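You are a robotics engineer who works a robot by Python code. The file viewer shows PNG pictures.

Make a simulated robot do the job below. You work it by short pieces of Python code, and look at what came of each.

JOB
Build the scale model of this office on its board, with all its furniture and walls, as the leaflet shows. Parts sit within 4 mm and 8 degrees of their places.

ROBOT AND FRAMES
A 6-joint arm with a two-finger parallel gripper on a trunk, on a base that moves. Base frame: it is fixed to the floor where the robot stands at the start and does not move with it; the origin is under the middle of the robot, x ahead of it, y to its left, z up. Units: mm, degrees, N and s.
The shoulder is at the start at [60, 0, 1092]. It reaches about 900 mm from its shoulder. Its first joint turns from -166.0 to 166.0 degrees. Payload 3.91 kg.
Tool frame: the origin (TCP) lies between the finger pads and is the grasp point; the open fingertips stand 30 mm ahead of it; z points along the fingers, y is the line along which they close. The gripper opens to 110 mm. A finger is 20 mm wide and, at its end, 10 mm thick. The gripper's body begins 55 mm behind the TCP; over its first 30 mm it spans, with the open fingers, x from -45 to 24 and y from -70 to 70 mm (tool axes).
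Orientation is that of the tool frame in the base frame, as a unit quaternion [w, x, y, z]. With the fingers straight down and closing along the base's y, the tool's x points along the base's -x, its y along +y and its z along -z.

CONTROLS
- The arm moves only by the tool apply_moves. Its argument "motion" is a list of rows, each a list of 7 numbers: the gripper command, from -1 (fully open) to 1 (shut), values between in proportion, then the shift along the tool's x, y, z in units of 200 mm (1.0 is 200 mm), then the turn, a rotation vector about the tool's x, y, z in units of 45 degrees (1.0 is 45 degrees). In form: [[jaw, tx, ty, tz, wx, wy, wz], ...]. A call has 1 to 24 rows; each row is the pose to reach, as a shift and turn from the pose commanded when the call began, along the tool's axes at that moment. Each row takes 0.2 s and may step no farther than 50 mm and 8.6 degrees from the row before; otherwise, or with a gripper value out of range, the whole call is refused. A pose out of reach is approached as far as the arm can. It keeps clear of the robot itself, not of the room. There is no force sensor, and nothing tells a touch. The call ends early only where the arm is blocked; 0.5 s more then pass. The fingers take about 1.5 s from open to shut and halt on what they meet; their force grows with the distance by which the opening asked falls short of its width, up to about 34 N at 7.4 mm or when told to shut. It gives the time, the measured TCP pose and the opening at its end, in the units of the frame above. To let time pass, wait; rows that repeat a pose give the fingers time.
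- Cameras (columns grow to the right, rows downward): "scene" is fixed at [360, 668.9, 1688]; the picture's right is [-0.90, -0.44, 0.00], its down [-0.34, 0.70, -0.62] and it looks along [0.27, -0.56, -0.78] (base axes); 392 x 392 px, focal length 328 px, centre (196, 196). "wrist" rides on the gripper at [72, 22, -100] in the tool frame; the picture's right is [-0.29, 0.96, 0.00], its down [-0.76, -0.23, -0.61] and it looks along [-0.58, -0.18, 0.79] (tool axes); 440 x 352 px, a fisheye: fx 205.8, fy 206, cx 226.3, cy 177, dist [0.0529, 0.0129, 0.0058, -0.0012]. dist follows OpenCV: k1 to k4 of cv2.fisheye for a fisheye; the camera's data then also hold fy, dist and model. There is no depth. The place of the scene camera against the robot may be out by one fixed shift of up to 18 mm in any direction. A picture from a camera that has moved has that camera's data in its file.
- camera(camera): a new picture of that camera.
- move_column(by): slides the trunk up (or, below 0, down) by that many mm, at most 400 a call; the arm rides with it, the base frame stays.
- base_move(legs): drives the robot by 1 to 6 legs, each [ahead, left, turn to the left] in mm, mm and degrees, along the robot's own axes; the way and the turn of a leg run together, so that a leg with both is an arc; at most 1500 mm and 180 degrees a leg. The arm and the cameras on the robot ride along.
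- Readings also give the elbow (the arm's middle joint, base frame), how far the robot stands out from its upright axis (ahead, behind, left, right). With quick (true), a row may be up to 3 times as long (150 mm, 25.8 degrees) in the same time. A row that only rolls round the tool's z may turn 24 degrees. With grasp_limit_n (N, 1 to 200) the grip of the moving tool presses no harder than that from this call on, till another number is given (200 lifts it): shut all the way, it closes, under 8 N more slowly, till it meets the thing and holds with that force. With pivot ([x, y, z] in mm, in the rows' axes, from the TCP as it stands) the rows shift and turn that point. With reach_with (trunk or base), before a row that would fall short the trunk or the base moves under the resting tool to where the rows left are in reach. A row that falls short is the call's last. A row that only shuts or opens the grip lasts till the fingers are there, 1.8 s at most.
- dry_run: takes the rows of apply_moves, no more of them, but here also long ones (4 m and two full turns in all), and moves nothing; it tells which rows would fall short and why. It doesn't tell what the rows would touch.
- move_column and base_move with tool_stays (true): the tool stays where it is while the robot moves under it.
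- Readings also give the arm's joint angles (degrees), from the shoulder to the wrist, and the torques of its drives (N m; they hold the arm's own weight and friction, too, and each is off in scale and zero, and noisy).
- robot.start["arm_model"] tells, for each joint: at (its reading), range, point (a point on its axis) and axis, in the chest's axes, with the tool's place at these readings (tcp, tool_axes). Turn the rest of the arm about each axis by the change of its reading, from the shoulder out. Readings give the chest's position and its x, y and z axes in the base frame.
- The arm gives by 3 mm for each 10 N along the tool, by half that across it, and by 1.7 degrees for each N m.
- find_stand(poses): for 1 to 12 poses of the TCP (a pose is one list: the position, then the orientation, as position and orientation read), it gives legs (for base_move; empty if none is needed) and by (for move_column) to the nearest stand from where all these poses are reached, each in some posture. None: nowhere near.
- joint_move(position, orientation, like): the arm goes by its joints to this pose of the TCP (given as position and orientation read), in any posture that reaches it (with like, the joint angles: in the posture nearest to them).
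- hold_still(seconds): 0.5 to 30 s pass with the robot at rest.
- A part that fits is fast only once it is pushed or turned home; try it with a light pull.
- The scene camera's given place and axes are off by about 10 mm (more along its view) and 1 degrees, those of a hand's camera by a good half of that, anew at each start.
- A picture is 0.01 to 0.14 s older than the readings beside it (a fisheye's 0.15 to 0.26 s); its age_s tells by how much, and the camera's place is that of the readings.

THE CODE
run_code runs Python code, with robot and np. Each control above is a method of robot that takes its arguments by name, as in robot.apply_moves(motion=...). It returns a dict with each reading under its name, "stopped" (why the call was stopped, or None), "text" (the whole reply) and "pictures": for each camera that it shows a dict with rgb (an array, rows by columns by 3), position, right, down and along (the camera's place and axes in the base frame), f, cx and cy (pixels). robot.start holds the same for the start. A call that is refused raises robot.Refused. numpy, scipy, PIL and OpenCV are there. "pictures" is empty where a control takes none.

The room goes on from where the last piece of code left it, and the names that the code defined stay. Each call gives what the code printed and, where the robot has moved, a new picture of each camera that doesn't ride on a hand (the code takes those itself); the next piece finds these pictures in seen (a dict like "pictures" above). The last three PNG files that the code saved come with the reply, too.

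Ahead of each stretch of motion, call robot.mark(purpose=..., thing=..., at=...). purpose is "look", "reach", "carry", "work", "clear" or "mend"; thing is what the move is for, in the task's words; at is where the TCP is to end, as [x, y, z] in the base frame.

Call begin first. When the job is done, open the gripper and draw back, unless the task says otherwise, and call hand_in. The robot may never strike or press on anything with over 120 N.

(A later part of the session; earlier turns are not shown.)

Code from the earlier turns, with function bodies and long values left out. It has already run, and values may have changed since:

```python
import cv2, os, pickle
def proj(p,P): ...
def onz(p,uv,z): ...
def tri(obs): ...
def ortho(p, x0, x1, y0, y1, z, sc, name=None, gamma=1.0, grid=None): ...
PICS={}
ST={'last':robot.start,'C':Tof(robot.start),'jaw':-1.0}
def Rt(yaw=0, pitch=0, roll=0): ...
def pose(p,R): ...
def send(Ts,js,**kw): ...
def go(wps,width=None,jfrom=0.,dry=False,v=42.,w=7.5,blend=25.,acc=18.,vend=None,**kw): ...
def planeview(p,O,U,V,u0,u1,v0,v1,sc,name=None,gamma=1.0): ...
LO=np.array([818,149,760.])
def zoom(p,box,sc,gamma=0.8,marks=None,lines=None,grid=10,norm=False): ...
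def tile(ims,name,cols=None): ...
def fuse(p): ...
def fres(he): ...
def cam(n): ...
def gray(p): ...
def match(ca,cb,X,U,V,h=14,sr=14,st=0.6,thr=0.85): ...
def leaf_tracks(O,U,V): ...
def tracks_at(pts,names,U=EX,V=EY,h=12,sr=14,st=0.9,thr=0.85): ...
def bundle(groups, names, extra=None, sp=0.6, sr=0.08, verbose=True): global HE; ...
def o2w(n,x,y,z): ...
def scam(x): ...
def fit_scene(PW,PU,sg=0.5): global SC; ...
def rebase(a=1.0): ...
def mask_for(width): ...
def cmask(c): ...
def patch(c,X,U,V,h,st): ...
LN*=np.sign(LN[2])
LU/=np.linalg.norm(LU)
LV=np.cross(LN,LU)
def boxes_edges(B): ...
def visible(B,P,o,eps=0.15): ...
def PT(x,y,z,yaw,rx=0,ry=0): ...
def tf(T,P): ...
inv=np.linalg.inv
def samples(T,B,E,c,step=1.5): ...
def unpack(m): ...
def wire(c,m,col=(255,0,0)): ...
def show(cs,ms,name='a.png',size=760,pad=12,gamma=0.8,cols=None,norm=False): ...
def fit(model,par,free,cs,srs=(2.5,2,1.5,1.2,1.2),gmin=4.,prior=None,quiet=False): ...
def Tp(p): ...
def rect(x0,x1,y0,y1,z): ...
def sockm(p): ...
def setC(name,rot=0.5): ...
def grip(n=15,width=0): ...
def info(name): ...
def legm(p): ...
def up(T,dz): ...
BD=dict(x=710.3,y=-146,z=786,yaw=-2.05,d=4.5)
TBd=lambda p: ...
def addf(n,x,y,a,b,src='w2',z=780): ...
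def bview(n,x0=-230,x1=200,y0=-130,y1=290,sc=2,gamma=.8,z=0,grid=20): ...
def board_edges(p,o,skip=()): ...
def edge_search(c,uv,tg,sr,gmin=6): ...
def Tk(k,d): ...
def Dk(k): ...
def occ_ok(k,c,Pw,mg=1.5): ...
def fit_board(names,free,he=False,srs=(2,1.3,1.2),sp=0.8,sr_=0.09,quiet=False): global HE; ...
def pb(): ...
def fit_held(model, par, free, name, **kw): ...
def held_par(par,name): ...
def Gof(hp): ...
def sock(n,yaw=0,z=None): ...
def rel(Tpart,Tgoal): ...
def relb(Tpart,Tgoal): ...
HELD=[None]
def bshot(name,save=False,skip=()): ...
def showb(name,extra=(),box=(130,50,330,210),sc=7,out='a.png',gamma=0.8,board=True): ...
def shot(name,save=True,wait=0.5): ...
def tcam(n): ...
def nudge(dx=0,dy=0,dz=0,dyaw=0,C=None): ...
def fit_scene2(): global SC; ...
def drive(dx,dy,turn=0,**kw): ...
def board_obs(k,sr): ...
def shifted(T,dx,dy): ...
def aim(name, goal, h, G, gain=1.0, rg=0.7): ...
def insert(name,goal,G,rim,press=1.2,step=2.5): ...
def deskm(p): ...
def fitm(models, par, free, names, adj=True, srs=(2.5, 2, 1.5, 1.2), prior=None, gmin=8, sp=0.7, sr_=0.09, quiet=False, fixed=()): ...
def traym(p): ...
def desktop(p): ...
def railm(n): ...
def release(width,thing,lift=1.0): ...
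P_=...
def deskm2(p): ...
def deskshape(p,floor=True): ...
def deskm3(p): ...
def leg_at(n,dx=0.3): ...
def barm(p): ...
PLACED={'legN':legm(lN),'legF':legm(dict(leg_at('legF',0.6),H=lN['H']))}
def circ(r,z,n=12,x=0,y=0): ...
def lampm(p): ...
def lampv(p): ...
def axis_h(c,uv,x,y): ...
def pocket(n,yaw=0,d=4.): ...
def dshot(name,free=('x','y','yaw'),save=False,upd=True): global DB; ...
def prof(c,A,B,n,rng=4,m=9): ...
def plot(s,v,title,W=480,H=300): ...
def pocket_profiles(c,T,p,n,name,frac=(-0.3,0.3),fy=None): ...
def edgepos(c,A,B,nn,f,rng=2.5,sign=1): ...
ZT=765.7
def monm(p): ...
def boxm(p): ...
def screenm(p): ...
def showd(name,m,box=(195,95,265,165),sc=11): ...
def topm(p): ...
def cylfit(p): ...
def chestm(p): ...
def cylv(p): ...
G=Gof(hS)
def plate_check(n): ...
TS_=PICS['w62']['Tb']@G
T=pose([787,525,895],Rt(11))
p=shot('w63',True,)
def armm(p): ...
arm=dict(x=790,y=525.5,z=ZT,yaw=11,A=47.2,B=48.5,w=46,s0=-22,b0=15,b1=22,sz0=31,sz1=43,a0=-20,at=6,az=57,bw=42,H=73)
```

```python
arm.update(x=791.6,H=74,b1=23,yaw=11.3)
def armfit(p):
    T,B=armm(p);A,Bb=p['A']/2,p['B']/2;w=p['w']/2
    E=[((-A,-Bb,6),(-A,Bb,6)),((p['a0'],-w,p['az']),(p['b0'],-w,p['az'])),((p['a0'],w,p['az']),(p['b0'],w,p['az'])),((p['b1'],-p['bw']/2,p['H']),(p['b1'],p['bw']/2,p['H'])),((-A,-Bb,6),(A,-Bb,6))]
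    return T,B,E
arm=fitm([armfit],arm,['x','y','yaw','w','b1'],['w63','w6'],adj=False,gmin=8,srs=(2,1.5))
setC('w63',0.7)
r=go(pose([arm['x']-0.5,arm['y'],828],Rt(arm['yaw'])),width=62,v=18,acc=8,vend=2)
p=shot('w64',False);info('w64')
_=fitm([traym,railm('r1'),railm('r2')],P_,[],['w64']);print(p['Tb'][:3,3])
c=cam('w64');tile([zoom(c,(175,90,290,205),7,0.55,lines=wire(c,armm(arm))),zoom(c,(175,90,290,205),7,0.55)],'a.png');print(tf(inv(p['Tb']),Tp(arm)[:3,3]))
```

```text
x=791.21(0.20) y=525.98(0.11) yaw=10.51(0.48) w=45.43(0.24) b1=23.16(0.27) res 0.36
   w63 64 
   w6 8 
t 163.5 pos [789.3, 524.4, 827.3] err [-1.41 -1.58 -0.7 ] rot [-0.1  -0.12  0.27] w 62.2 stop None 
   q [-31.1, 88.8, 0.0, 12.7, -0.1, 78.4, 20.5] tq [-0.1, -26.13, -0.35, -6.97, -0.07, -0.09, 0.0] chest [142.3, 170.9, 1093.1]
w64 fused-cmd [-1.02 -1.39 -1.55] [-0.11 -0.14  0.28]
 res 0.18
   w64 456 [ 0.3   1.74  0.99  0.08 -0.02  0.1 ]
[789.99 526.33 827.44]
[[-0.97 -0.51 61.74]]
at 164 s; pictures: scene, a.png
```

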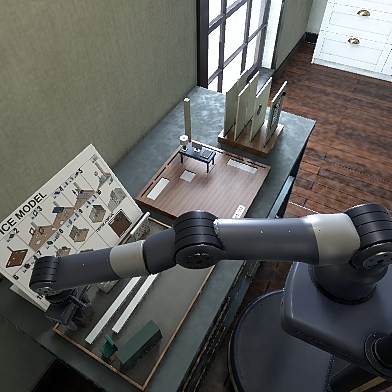

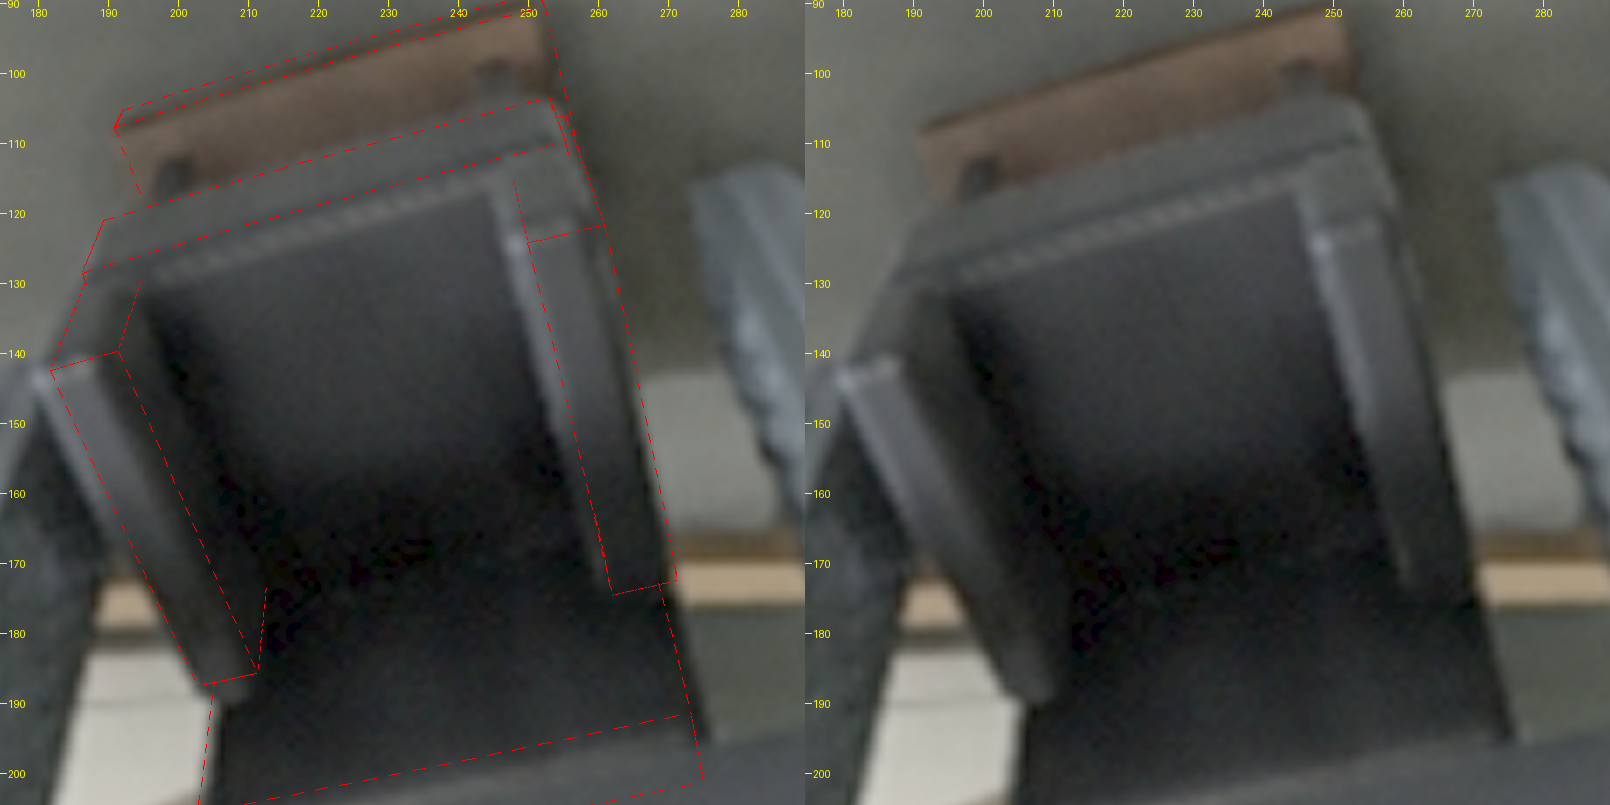

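```python
r=grip(15)
p=shot('w65',False,wait=0);info('w65')
_=fitm([traym,railm('r1'),railm('r2')],P_,[],['w65']);print(p['Tb'][:3,3])
hC=held_par(arm,'w65');hC.update(rx=0,ry=0,y=-0.1,yaw=0,z=ZT-(p['Tb'][2,3]+p['Tf'][2,3])/2-0.1);print({k:round(hC[k],2) for k in('x','y','z','yaw')})
def plate_edges(c,T,A,B,h,f,side=(-0.48,-0.36),n=5,rng=2.2,sgn=1,span=0.4):
    # offsets of the near edge (and its turn) and of both sides of a plate's top face
    ys=np.linspace(-span*B,span*B,n);e=np.array([edgepos(c,tf(T,(-A/2,y-B*.08,h))[0],tf(T,(-A/2,y+B*.08,h))[0],T[:3,0],f,rng,sgn) for y in ys]);k=np.polyfit(ys,e,1)
    l=edgepos(c,tf(T,(side[0]*A,-B/2,h))[0],tf(T,(side[1]*A,-B/2,h))[0],T[:3,1],f,rng,sgn);r_=edgepos(c,tf(T,(side[0]*A,B/2,h))[0],tf(T,(side[1]*A,B/2,h))[0],T[:3,1],f,rng,-sgn)
    print('near',e,'mean %.2f turn %.2f | -y %.2f +y %.2f'%(k[1],-np.degrees(k[0]),l,r_));return k[1],-np.degrees(k[0]),l,r_
c=tcam('w65');brown=lambda v:v[:,0]-v[:,1]
plate_edges(c,Tp(hC),hC['A'],hC['B'],6,brown);plate_edges(c,Tp(hC),hC['A'],hC['B'],6,lambda v:v[:,0])
T=Tp(hC);A,B=hC['A']/2,hC['B']/2
tile([plot(*prof(c,tf(T,a)[0],tf(T,b)[0],T[:3,k])[:1],prof(c,tf(T,a)[0],tf(T,b)[0],T[:3,k])[1]*2.5,t) for a,b,k,t in[((-A,-18,6),(-A,18,6),0,'near'),((-A+1,-B,6),(-A+7,-B,6),1,'-y'),((-A+1,B,6),(-A+7,B,6),1,'+y')]],'b.png')
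tile([zoom(c,(180,80,270,140),9,0.55,lines=wire(c,armm(hC))),zoom(c,(180,80,270,140),9,0.55)],'a.png')
```

```text
t 165.6 pos [790.1, 525.8, 827.3] err [-0.61 -0.18 -0.7 ] rot [-0.03  0.34  0.27] w 45.9 stop None 
   q [-30.9, 89.6, 0.0, 10.9, 0.3, 79.7, 20.2] tq [0.84, -25.37, -0.32, -7.1, -0.15, 0.06, -0.08] chest [142.2, 170.9, 1093.1]
w65 fused-cmd [ 0.06 -0.17 -0.88] [-0.    0.35  0.31]
 res 0.18
   w65 471 [ 0.09  0.63  0.56  0.1  -0.04  0.05]
[790.86 526.44 827.68]
{'x': np.float64(0.57), 'y': -0.1, 'z': np.float64(-61.8), 'yaw': 0}
near [-0.13 -0.61 -0.19 -0.22 -0.16] mean -0.26 turn -0.19 | -y 0.36 +y 0.14
near [0.8  0.37 0.48 0.48 0.56] mean 0.54 turn 0.21 | -y 0.11 +y -0.05
at 166 s; pictures: scene, b.png, a.png
```

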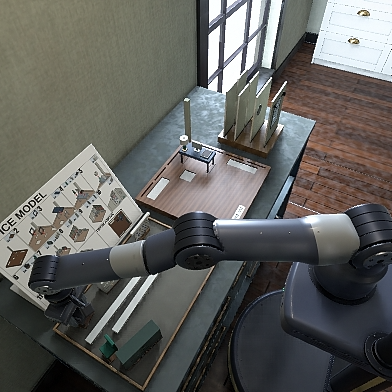

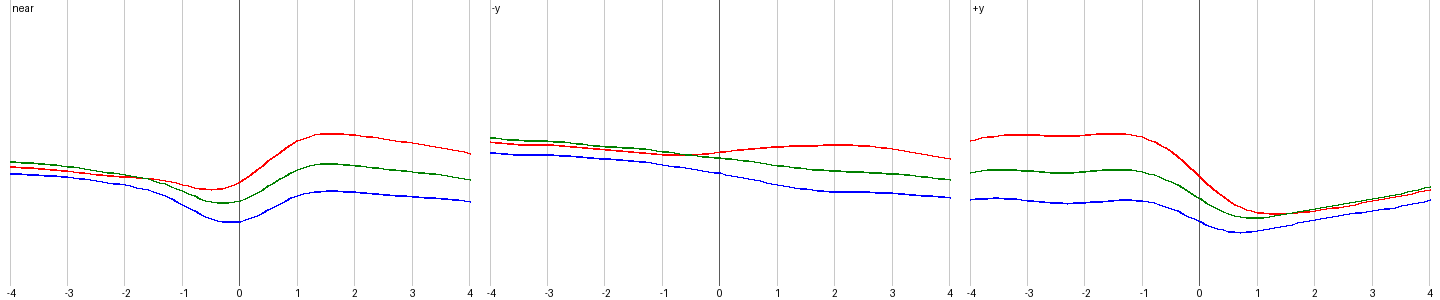

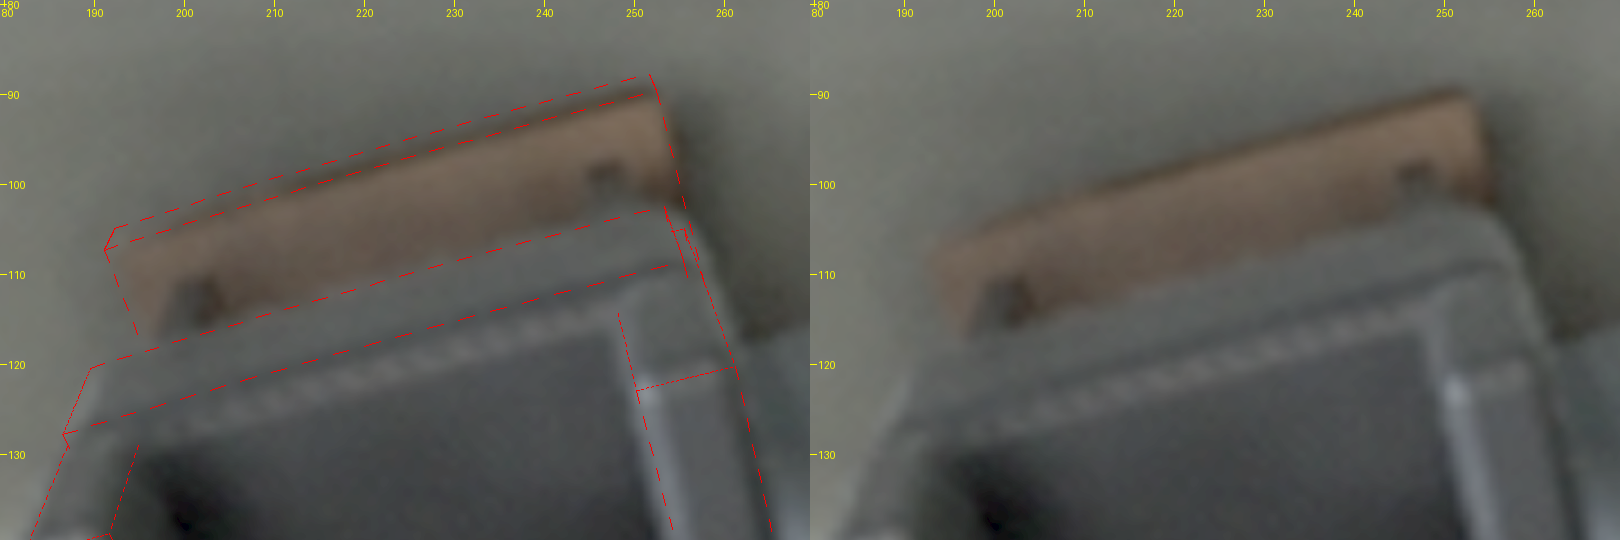

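```python
hC.update(x=1.05,y=0.05,B=48.3);G=Gof(hC);HELD[0]=(G,armm(hC)[1])
goal=sock('arm',90,-6);Tv=up(goal,24)@inv(G);print(Tv[:3,3])
setC('w65',0.5);ST['C'][:3,3]-=0.4*Dk('w65')[:3]
robot.mark(purpose='carry',thing='armchair',at=list((goal@inv(G))[:3,3].round()))
C0=ST['C']
r=go([pose(C0[:3,3]+[-10,-12,92],C0[:3,:3]),pose([750,130,925],Rt(65)),up(shifted(Tv,-2,32),30),Tv],blend=25,vend=2.5)
p=bshot('w66',True,skip=('legN','legF'));print('armchair against socket',relb(p['Tb']@G,goal))
def socket_edges(name,n,yaw,side=(-0.47,-0.40)):
    a,b=(BD[n+'_a'],BD[n+'_b']) if yaw%180==0 else (BD[n+'_b'],BD[n+'_a'])
    return plate_edges(cam(name),sock(n,yaw,0),a,b,0,lambda v:v[:,2]-0.6*v[:,0],side=side,rng=1.8)
socket_edges('w66','arm',90)
showb('w66',[(p['Tb']@G,HELD[0][1])],box=(175,70,275,130),sc=12,gamma=0.6)
```

```text
[772.27 -71.49 868.  ]
t 170.8 pos [770.1, -70.4, 867.3] err [-2.17  1.09 -0.7 ] rot [-0.16 -0.16  0.02] w 45.9 stop None 
   q [23.0, 69.1, 0.0, 47.6, -0.2, 63.1, -110.8] tq [0.05, -23.96, -0.38, -6.37, -0.13, -0.08, 0.01] chest [142.6, 168.3, 1092.2]
w66 fused-cmd [-1.8   0.68 -0.99] [-0.18 -0.11  0.  ]
  board says [ 1.48 -1.09 -1.29  0.04 -0.07  0.02]
armchair against socket [-0.09 -0.57 21.72 -0.14 -0.19  0.02]
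near [0.63 0.48 0.53 0.51 0.59] mean 0.55 turn 0.04 | -y 1.49 +y -1.61
at 171 s; pictures: scene, w66.png, a.png
```

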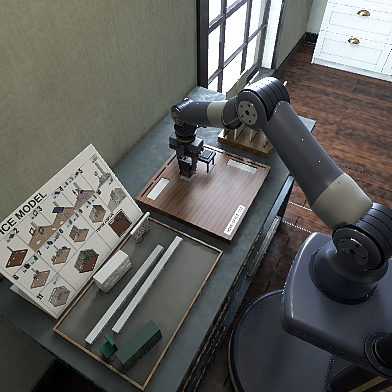

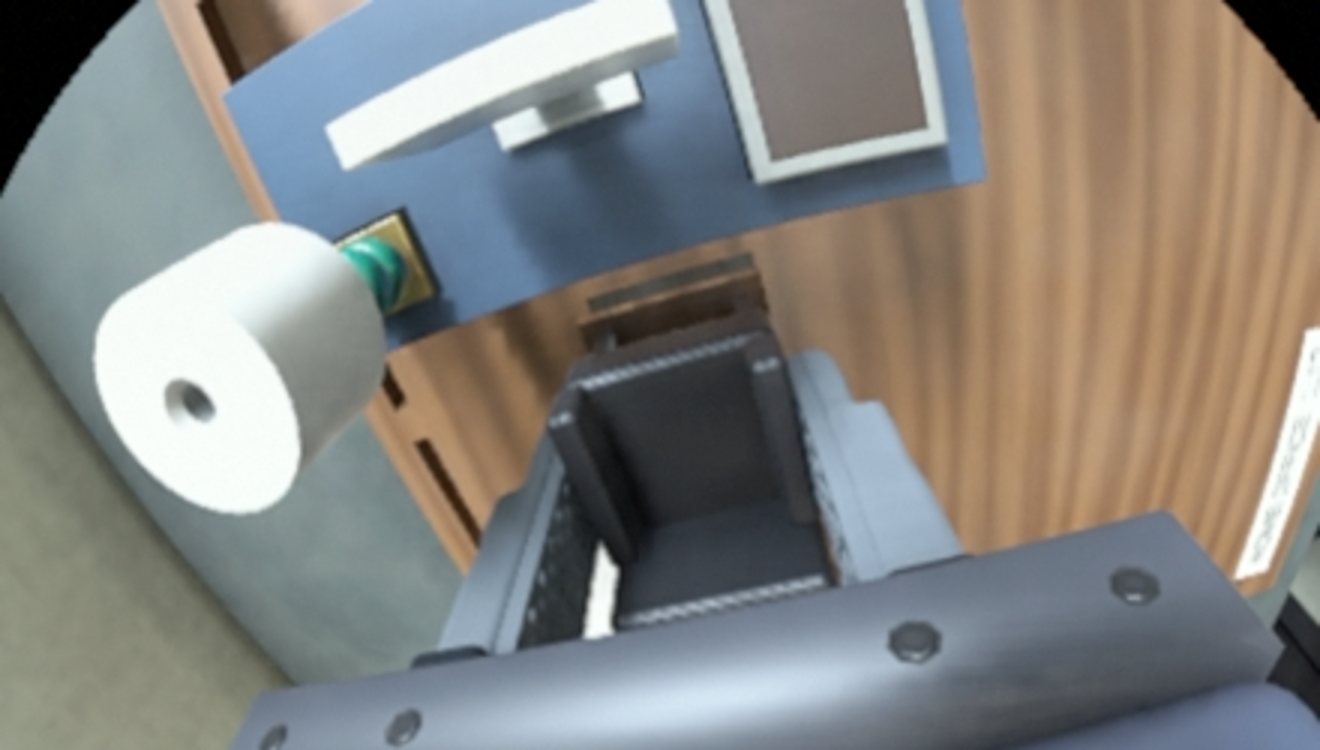

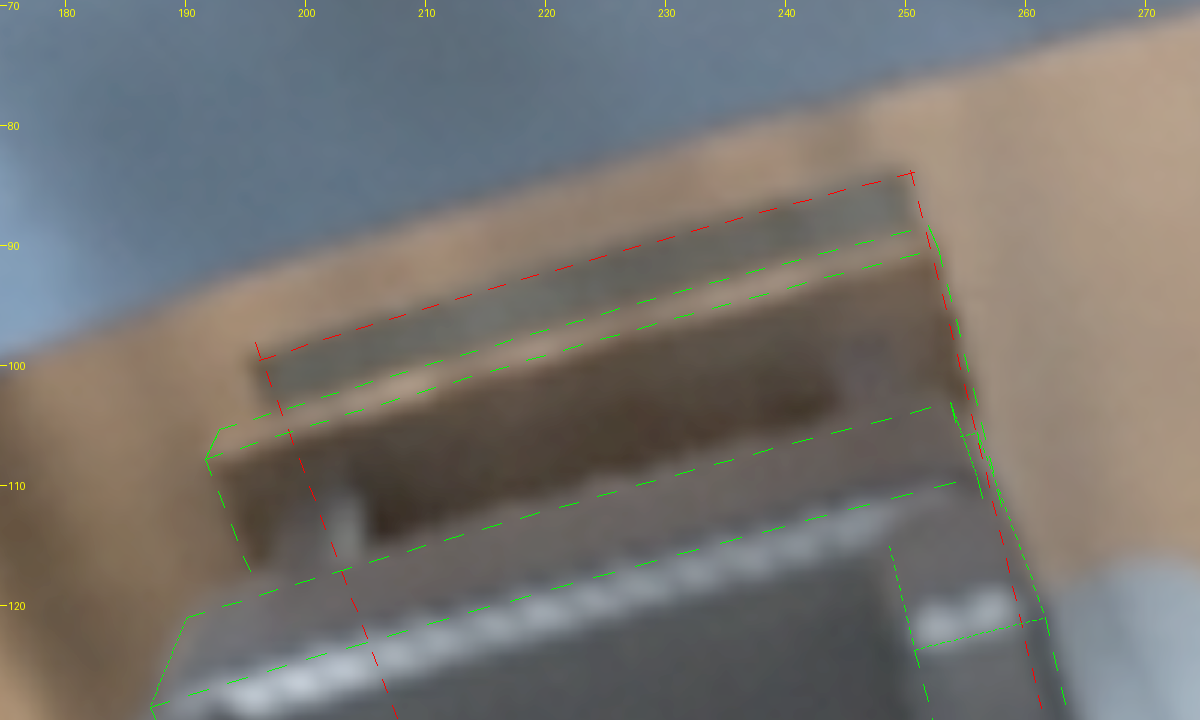

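```python
print(relb(PICS['w66']['Tb']@G,goal))
T=aim('w66',goal,8.0,G,0.8)
go([T],v=12)
bshot('w67',True);print(relb(PICS['w67']['Tb']@G,goal))
showb('w67')
```

```text
[-0.09 -0.57 21.72 -0.14 -0.19  0.02]
t 172.2 pos [769.7, -69.3, 851.8] err [-2.78  1.82 -2.48] rot [-0.27 -0.13  0.03] w 45.9 stop None 
   q [22.8, 70.5, 0.0, 47.5, -0.2, 61.8, -110.7] tq [0.55, -24.27, -0.26, -6.2, -0.07, -0.08, -0.07] chest [142.6, 168.3, 1092.2]
w67 fused-cmd [-1.89  2.12 -2.4 ] [-0.28 -0.12  0.06]
  board says [ 2.05 -0.74 -0.81  0.03 -0.09 -0.06]
[ 0.39  1.6   7.07 -0.15 -0.08 -0.02]
at 173 s; pictures: scene, w67.png, a.png
```

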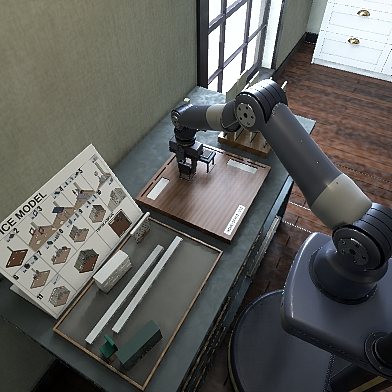

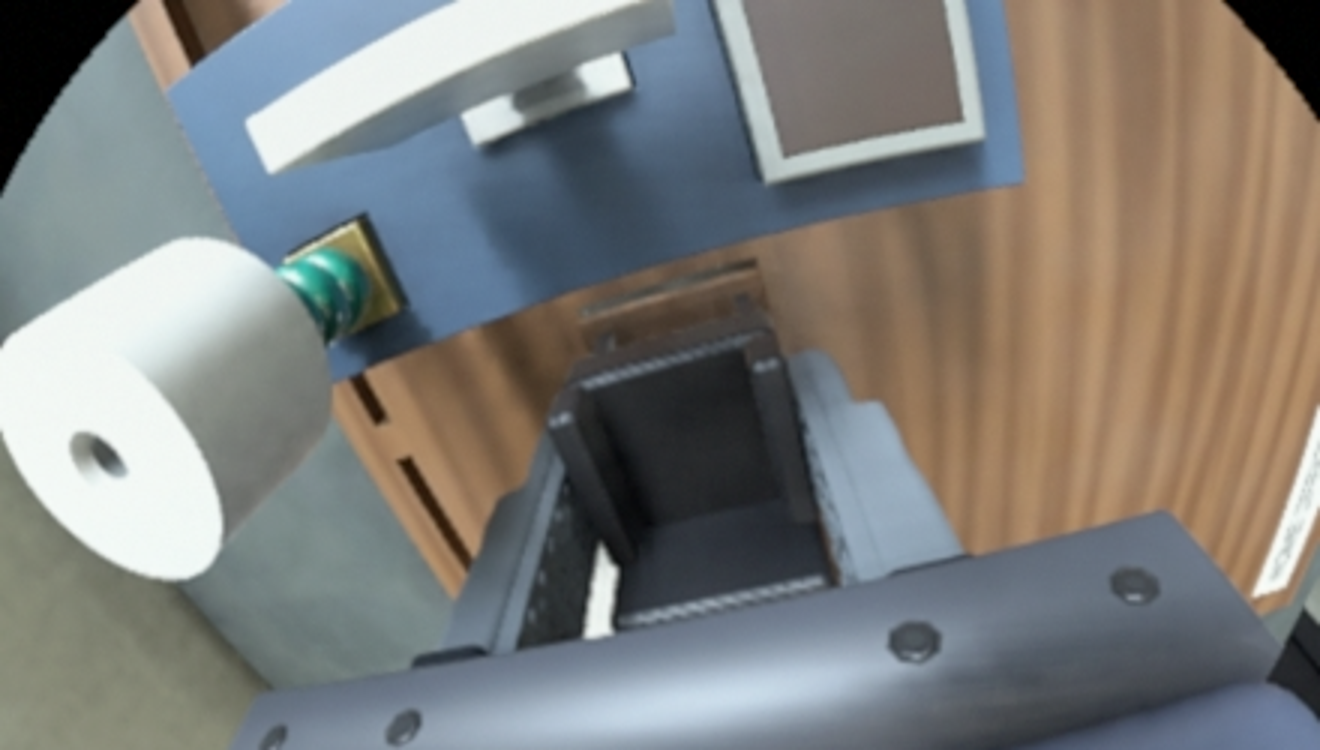

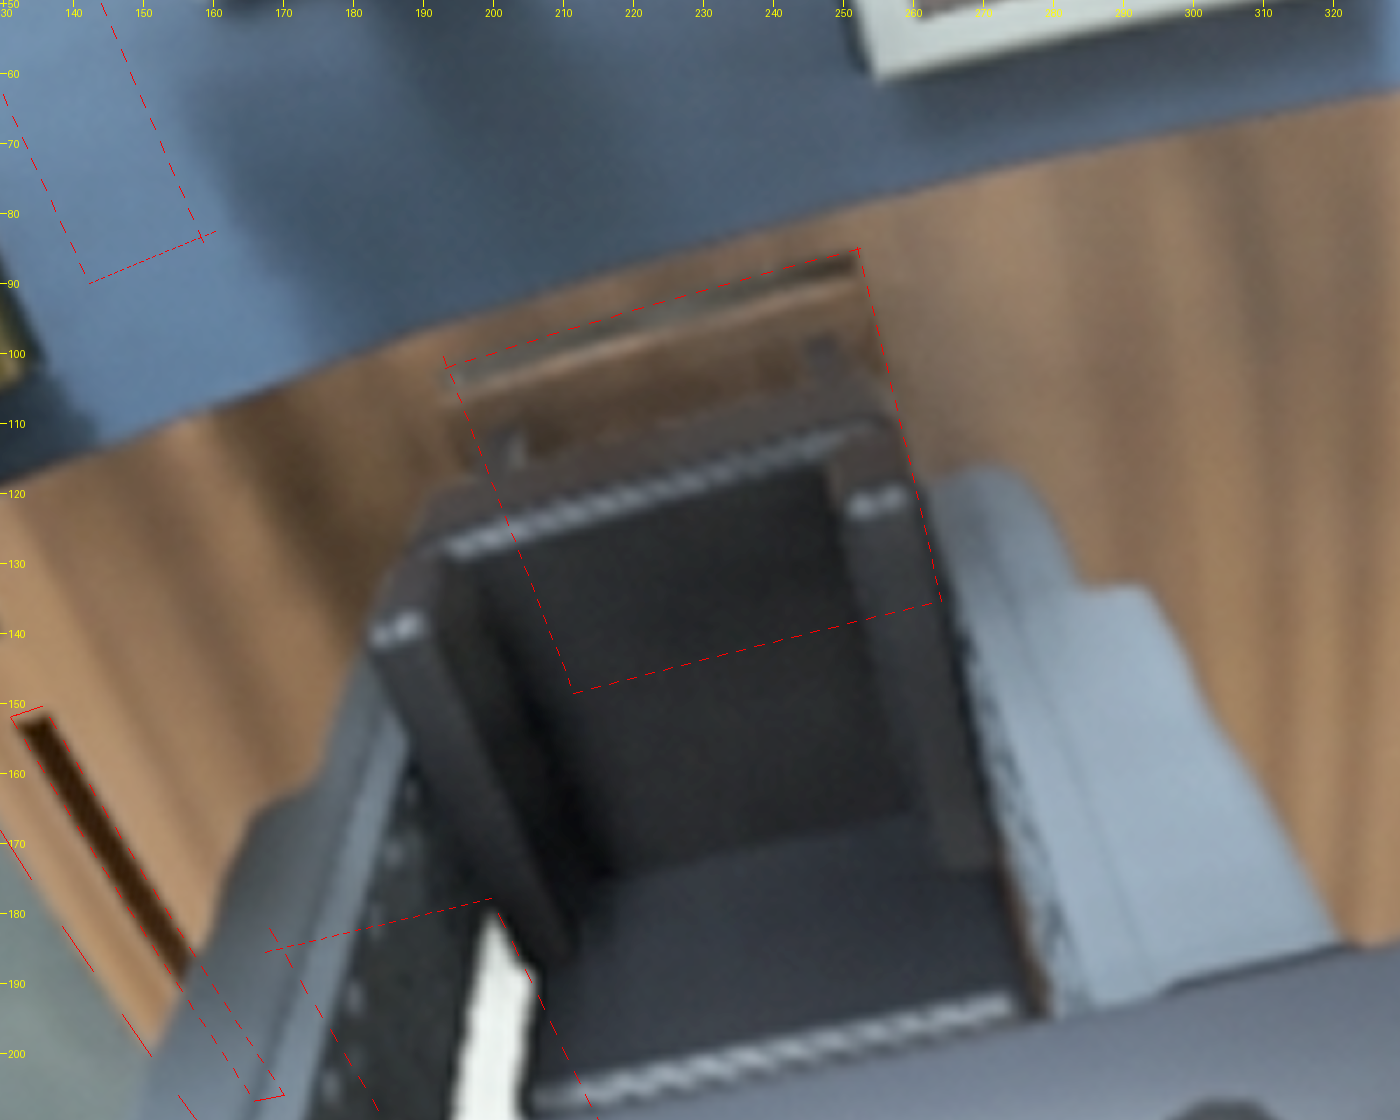

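```python
Tc=PICS['w67']['Tb']@G
m=(Tc,[],[((-23.6,-24.15,6),(-23.6,24.15,6)),((-23.6,-24.15,6),(0,-24.15,6)),((-23.6,24.15,6),(0,24.15,6)),((-23.6,-24.15,0),(-23.6,24.15,0))])
try:
    showb('w67',extra=[m],box=(180,70,270,130),sc=14)
except Exception as e: print(e)
c=cam('w67')
Ts=sock('arm',90,0)
import itertools
for y in (-15,0,15):
    pts=[tf(Ts,(x,y,0))[0] for x in np.arange(-28,-17,0.5)]
    uv=proj(c,np.array(pts))
    g=cv2.remap(c['rgb'].astype(np.float32),uv[:,0].astype(np.float32)[None],uv[:,1].astype(np.float32)[None],cv2.INTER_CUBIC)[0]
    print(y,np.round(g[:,0]).astype(int))
print(np.arange(-28,-17,0.5))
```

```text
-15 [ 79  82  84  84  83  81  78  75  72  71  70  72  81  93 103 105 100  89  79  71  68  63]
0 [ 85  89  91  91  90  87  84  80  76  74  73  75  82  91 101 107 102  90  79  73  71  70]
15 [ 96 100 100  99  98  96  91  84  74  66  60  65  78  95 108 112 106  94  85  82  80  78]
[-28.  -27.5 -27.  -26.5 -26.  -25.5 -25.  -24.5 -24.  -23.5 -23.  -22.5 -22.  -21.5 -21.  -20.5 -20.  -19.5 -19.  -18.5 -18.  -17.5]
at 173 s; pictures: a.png
```

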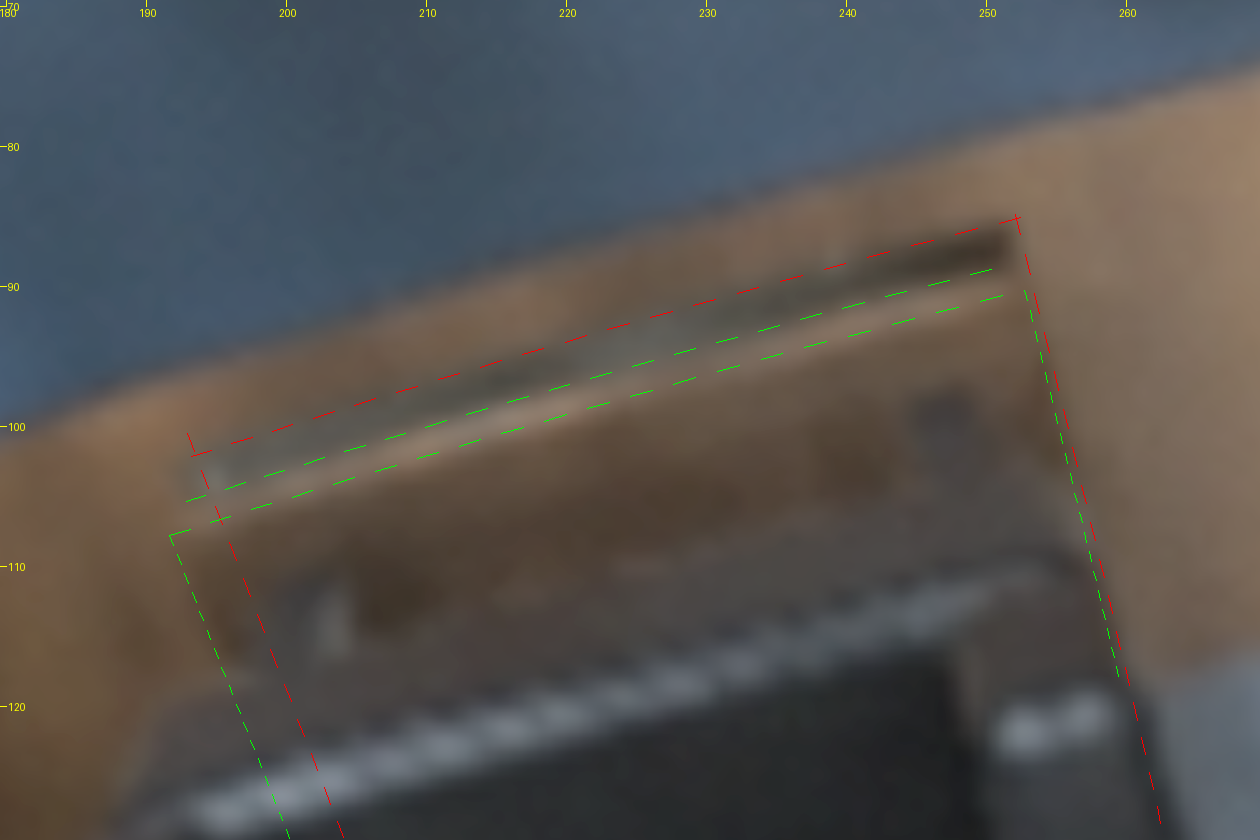

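```python
T=aim('w67',goal,7.0,G,0.8)
send([T],[ST['jaw']])
bshot('w68');print(relb(PICS['w68']['Tb']@G,goal))
```

```text
t 173.4 pos [771.0, -71.7, 852.0] err [-1.17  0.78 -2.22] rot [-0.04  0.14  0.18] w 45.9 stop None 
   q [23.1, 70.8, 0.0, 46.7, 0.2, 62.7, -111.1] tq [0.08, -24.29, -0.19, -6.28, -0.11, -0.1, -0.01] chest [142.7, 168.3, 1092.2]
w68 fused-cmd [-1.46  1.91 -2.46] [0.03 0.05 0.12]
  board says [ 1.85 -0.06 -0.19  0.1  -0.07 -0.12]
[0.06 1.23 7.56 0.34 0.17 0.  ]
at 174 s; pictures: scene
```

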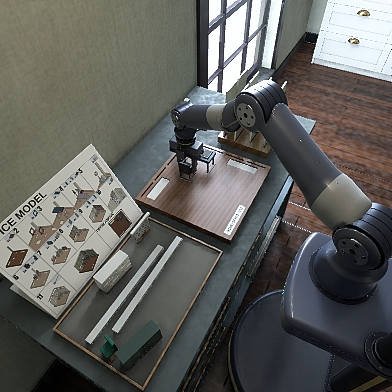

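```python
def gapprof(n,Ts,xs,ys,ch=0):
    c=cam(n)
    for y in ys:
        uv=proj(c,np.array([tf(Ts,(x,y,0))[0] for x in xs]))
        g=cv2.remap(c['rgb'].astype(np.float32),uv[:,0].astype(np.float32)[None],uv[:,1].astype(np.float32)[None],cv2.INTER_CUBIC)[0]
        print('%4d'%y,np.round(g[:,ch]).astype(int))
    print('    ',xs)
gapprof('w68',sock('arm',90,0),np.arange(-28,-17,0.5),(-15,0,15))
Tc=PICS['w68']['Tb']@G
m=(Tc,[],m[2])
showb('w68',extra=[m],box=(180,70,270,130),sc=14)
```

```text
-15 [ 51  52  58  67  75  77  78  76  74  72  72  79  90 106 113 110  97  84  73  69  64  62]
   0 [ 53  57  65  74  82  87  88  86  81  76  73  76  87 100 109 108  98  85  77  73  72  72]
  15 [ 63  64  70  78  86  89  87  85  82  76  74  79  94 109 119 117 104  90  83  79  79  80]
     [-28.  -27.5 -27.  -26.5 -26.  -25.5 -25.  -24.5 -24.  -23.5 -23.  -22.5 -22.  -21.5 -21.  -20.5 -20.  -19.5 -19.  -18.5 -18.  -17.5]
at 174 s; pictures: a.png
```

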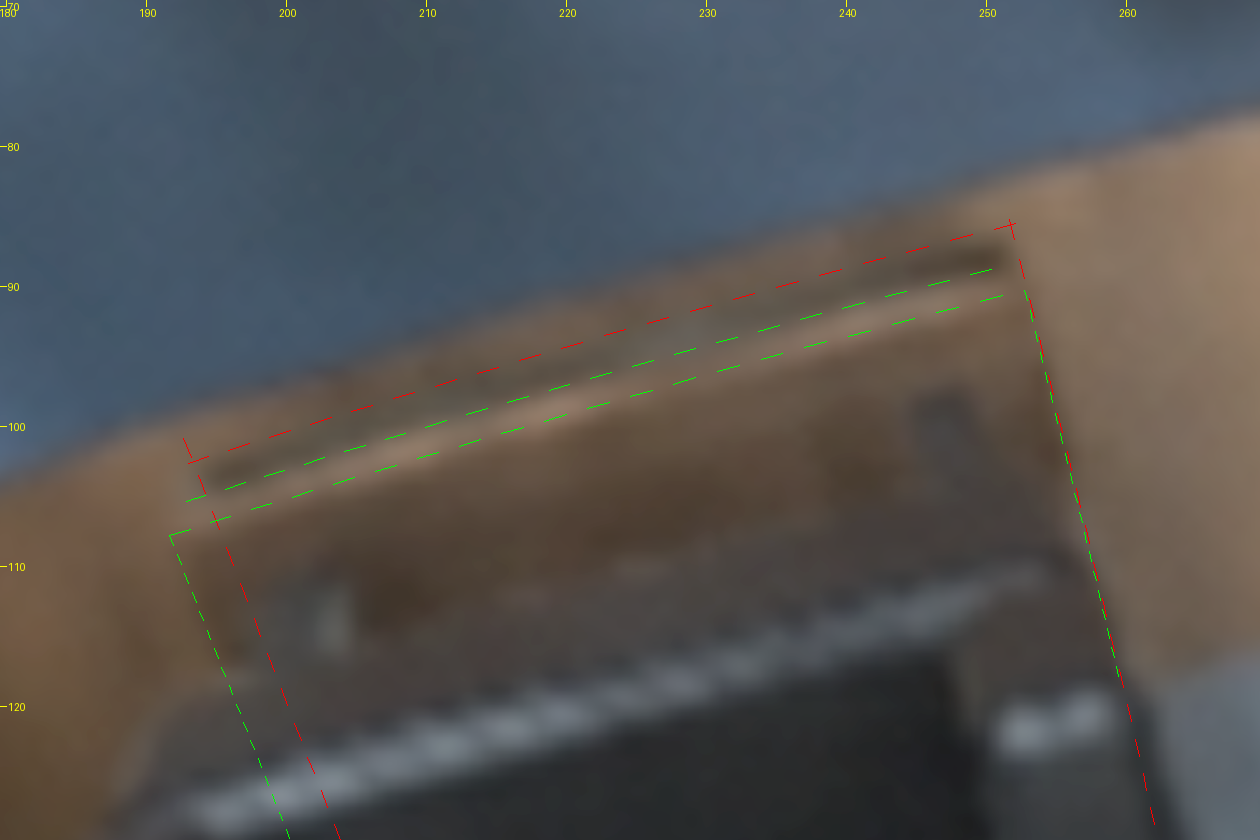

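```python
a=nudge(-0.05,-0.7,-0.3)
Ts=[a,up(a,-2),up(a,-4),up(a,-6),up(a,-8.3)]
send(Ts,[ST['jaw']]*5)
bshot('w69');print(relb(PICS['w69']['Tb']@G,goal));print(ST['last']['position'])
Tc=PICS['w69']['Tb']@G
m=(Tc,[],m[2])
showb('w69',extra=[m],box=(160,50,290,140),sc=10)
```

```text
t 175.0 pos [771.1, -73.1, 844.6] err [-0.99  0.08 -1.02] rot [0.04 0.06 0.02] w 45.9 stop None 
   q [23.3, 71.6, 0.0, 46.5, 0.4, 62.1, -111.4] tq [2.6, -23.05, -0.32, -5.58, -0.72, 0.16, -0.11] chest [142.7, 168.5, 1092.2]
w69 fused-cmd [-1.02  0.56 -1.75] [ 0.17 -0.07  0.01]
  board says [ 1.41 -0.05  0.14  0.05 -0.05 -0.04]
[ 0.17 -0.71  0.01  0.42  0.08 -0.03]
[771.0, -73.2, 844.5]
at 176 s; pictures: scene, a.png
```

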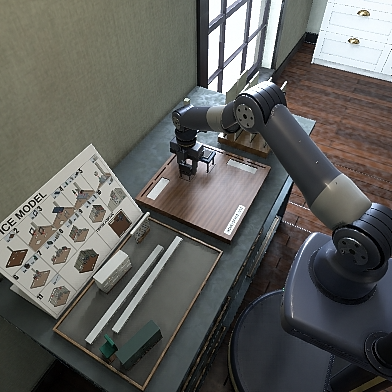

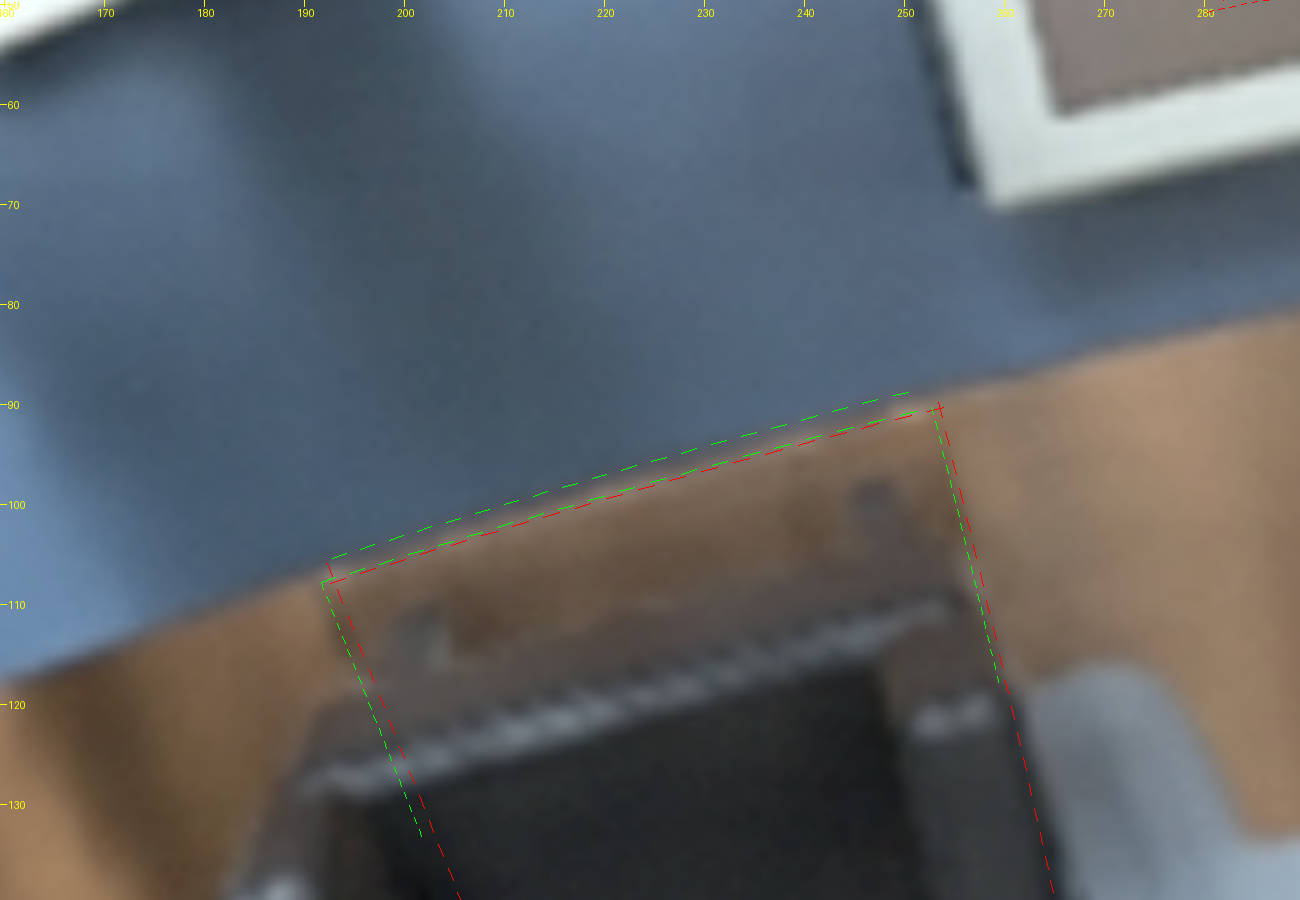

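```python
def best(P,k=6):
    out=[]
    for n in PICS:
        if not n.startswith('w'): continue
        try:
            c=cam(n);uv=proj(c,np.array([P],float))[0];d=np.linalg.norm(c['position']-P)
            if 15<uv[0]<425 and 15<uv[1]<215 and (np.array(P)-c['position'])@c['along']>0: out.append((round(d),n,uv.round().tolist(),c['position'].round().tolist()))
        except Exception as e: pass
    return sorted(out)[:k]
for P in ([665,565,810],[600,515,810],[781,384,810],[787,220,820]):
    print(P);[print('  ',b) for b in best(P,8)]
print(PLACED.keys())
```

```text
[665, 565, 810]
   (155, 'w36', [418.0, 125.0], [594.0, 466.0, 906.0])
   (157, 'w35', [419.0, 125.0], [594.0, 464.0, 906.0])
   (193, 'w34', [374.0, 109.0], [585.0, 466.0, 956.0])
   (242, 'w6', [333.0, 75.0], [588.0, 479.0, 1023.0])
[600, 515, 810]
   (108, 'w36', [339.0, 23.0], [594.0, 466.0, 906.0])
   (109, 'w35', [342.0, 23.0], [594.0, 464.0, 906.0])
   (154, 'w34', [306.0, 39.0], [585.0, 466.0, 956.0])
   (217, 'w6', [268.0, 32.0], [588.0, 479.0, 1023.0])
   (231, 'w7', [237.0, 182.0], [545.0, 380.0, 988.0])
[781, 384, 810]
   (191, 'w5', [54.0, 21.0], [744.0, 496.0, 959.0])
   (195, 'w64', [55.0, 159.0], [724.0, 531.0, 924.0])
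   (195, 'w65', [54.0, 158.0], [725.0, 531.0, 925.0])
   (242, 'w63', [98.0, 124.0], [721.0, 529.0, 994.0])
   (246, 'w20', [414.0, 65.0], [697.0, 230.0, 982.0])
   (265, 'w9', [29.0, 195.0], [543.0, 376.0, 926.0])
   (266, 'w8', [29.0, 196.0], [542.0, 375.0, 925.0])
   (296, 'w7', [60.0, 156.0], [545.0, 380.0, 988.0])
[787, 220, 820]
   (95, 'w57', [120.0, 55.0], [744.0, 228.0, 905.0])
   (112, 'w56', [132.0, 51.0], [742.0, 228.0, 922.0])
   (144, 'w21', [279.0, 182.0], [693.0, 232.0, 928.0])
   (144, 'w4', [93.0, 71.0], [725.0, 305.0, 918.0])
   (176, 'w44', [99.0, 74.0], [692.0, 200.0, 967.0])
   (186, 'w20', [266.0, 138.0], [697.0, 230.0, 982.0])
   (643, 'w1', [378.0, 162.0], [414.0, -106.0, 1230.0])
   (805, 'w0', [411.0, 182.0], [290.0, -264.0, 1229.0])
dict_keys(['legN', 'legF', 'desk', 'lamp', 'monitor', 'box', 'shade'])
at 176 s; pictures: none, as the robot has not moved
```

```python
tile([zoom(cam('w6'),(220,0,400,140),4),zoom(cam('w34'),(260,0,440,170),4),zoom(cam('w36'),(280,0,440,180),4),zoom(cam('w7'),(160,110,340,250),4)],'a.png',2)
print([k for k in PICS if not k.startswith('w')])
```

```text
['s0', 's1', 's2']
at 176 s; pictures: a.png
```

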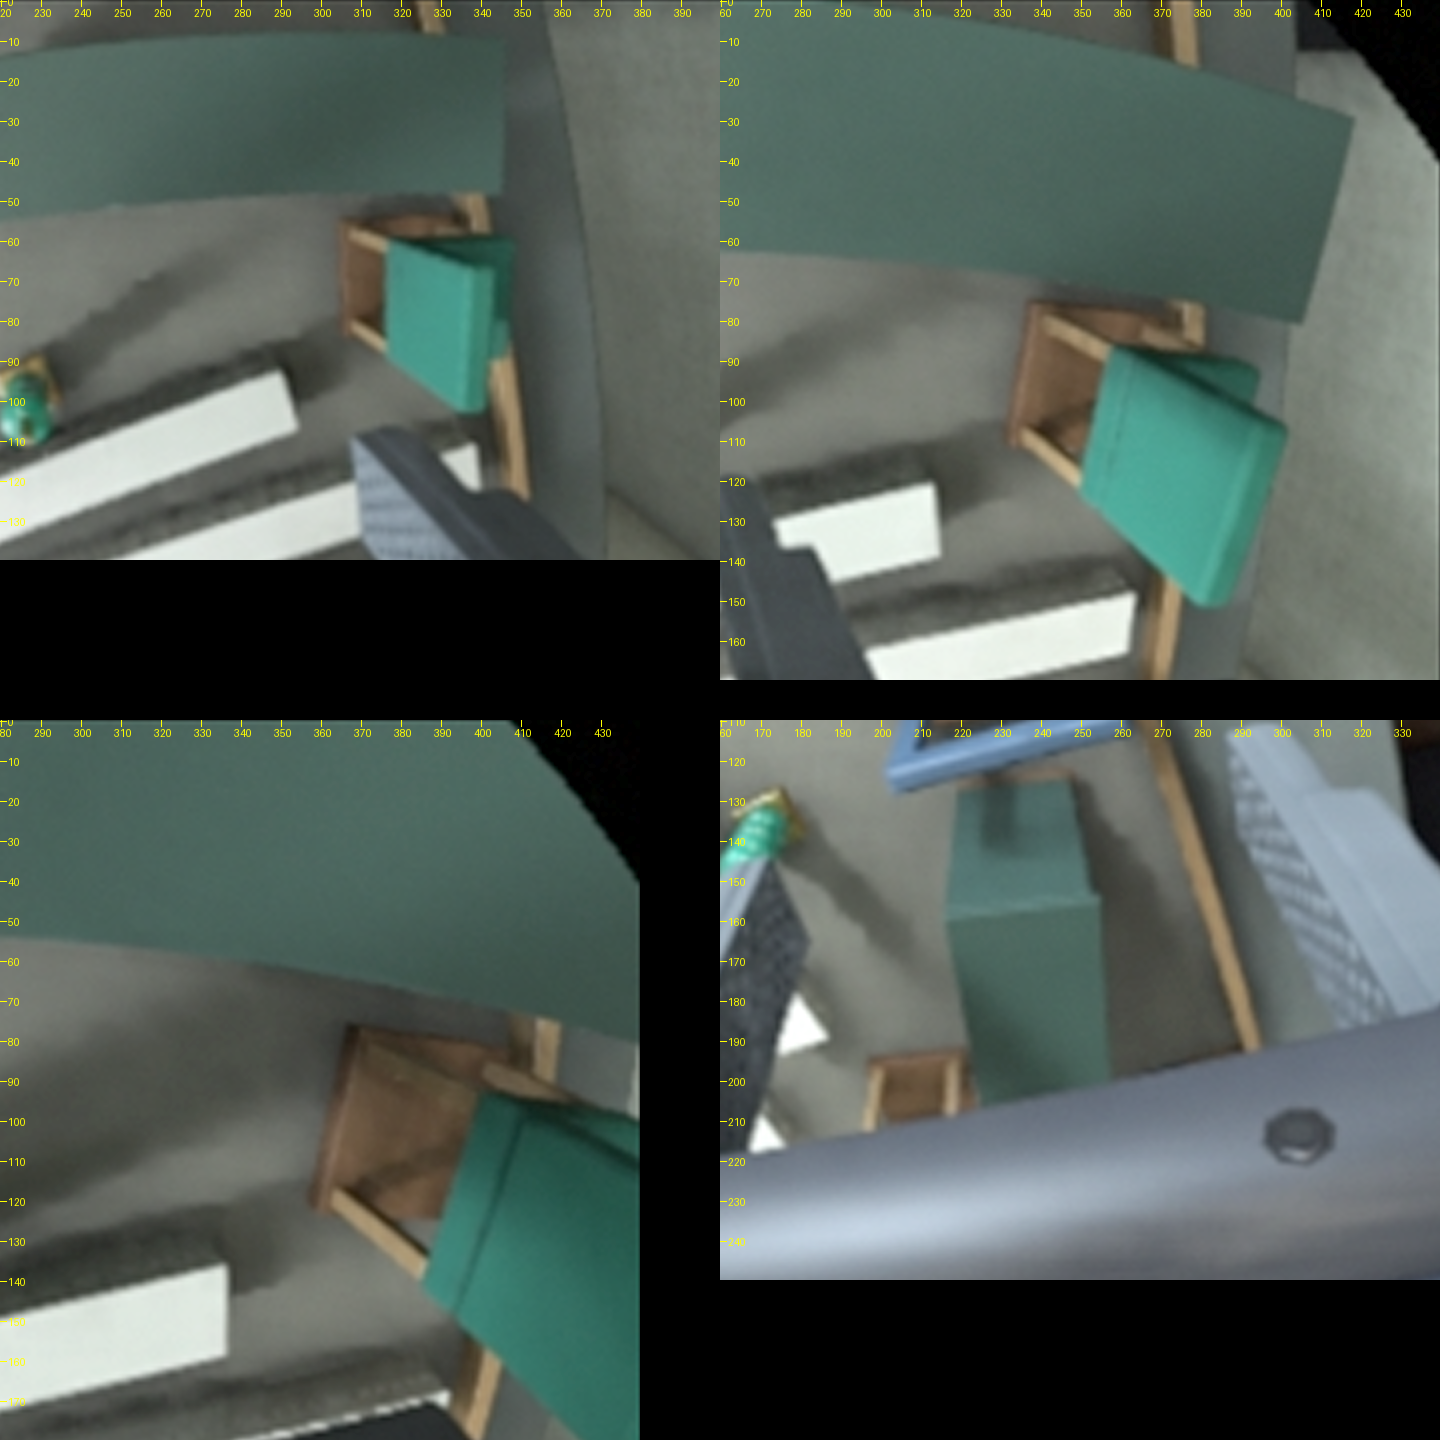

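```python
c6,c34,c36=cam('w6'),cam('w34'),cam('w36')
print(tri([(c6,(305.5,54)),(c34,(337.5,75)),(c36,(367,76))]),tri([(c6,(305.5,83)),(c34,(333,110)),(c36,(357.5,121))]))
print(tri([(c6,(316.5,60)),(c34,(357.5,87)),(c36,(400,93))]),tri([(c6,(316,88.5)),(c34,(350,123)),(c36,(385,140))]))
print(tri([(c6,(339,66.5)),(c34,(395,105))]),tri([(c6,(334.5,102)),(c34,(380,151))]))
def chairm(p):
    a,b,w,H,t,s0,s1,d=p['a'],p['b'],p['w'],p['H'],p['t'],p['s0'],p['s1'],p['d']
    return Tp(p),[(-a/2,a/2,-b/2,b/2,0,6),(-w/2,w/2,-d/2,d/2,s0,s1),(-w/2,w/2,-d/2+p['e'],-d/2+p['e']+t,s1,H)]
chair=dict(x=665,y=565,z=765.5,yaw=-15,rx=0,ry=0,a=35.7,b=36.7,w=33,H=78,t=6,s0=30,s1=37,d=33,e=0)
show(['w6','w34','w36'],chairm(chair),size=500)
```

```text
(array([643.83, 555.89, 763.55]), [0.5, 0.5, 0.0]) (array([676.87, 544.04, 767.96]), [0.4, 0.9, 0.5])
(array([644.92, 553.97, 803.09]), [0.2, 0.4, 0.6]) (array([674.72, 544.51, 803.94]), [0.4, 0.7, 0.6])
(array([646.67, 558.53, 844.53]), [0.1, 0.1]) (array([674.35, 543.82, 851.55]), [0.1, 0.1])
at 176 s; pictures: a.png
```

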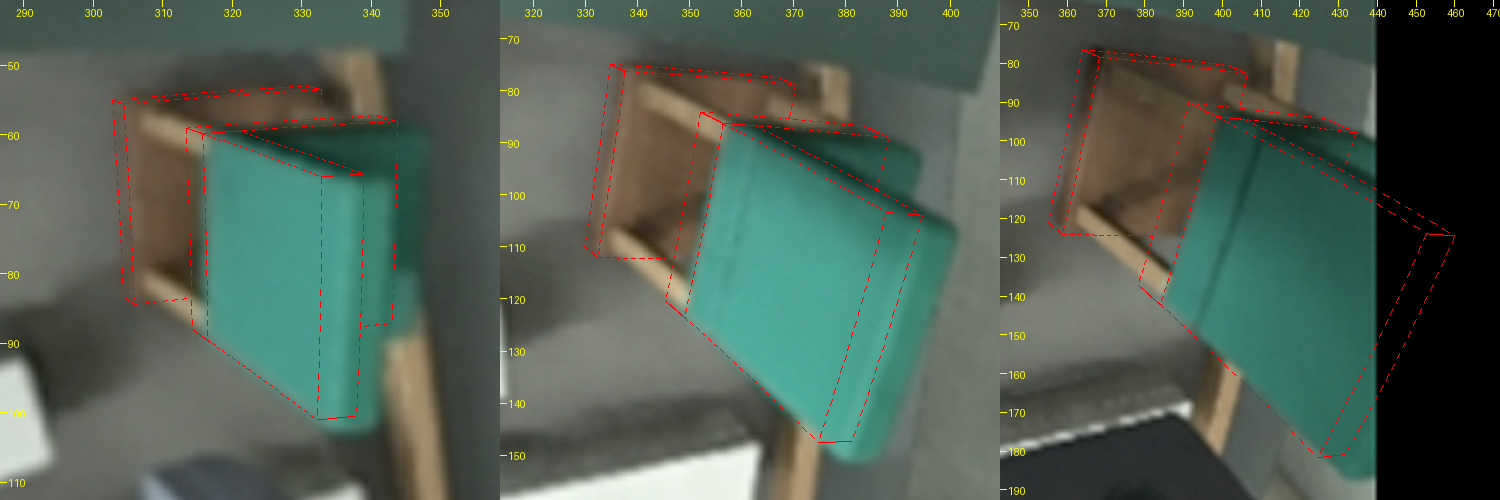

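```python
chair.update(x=665.3,y=566.5,yaw=-16,s0=33,s1=40,H=82,t=6.5,w=32.5,d=35)
chair=fit(chairm,chair,['x','y','yaw','w','H','t','s0','s1','d'],['w6','w34','w36'],srs=(3,2.5,2,1.5,1.2))
show(['w6','w34','w36'],chairm(chair),size=500)
```

```text
x=664.93(0.12) y=567.21(0.17) yaw=-16.54(0.24) w=33.14(0.14) H=85.76(0.27) t=5.68(0.23) s0=37.40(0.28) s1=37.40(0.26) d=37.90(0.39) n [243, 316, 304] res 0.26397639701329634
at 176 s; pictures: a.png
```

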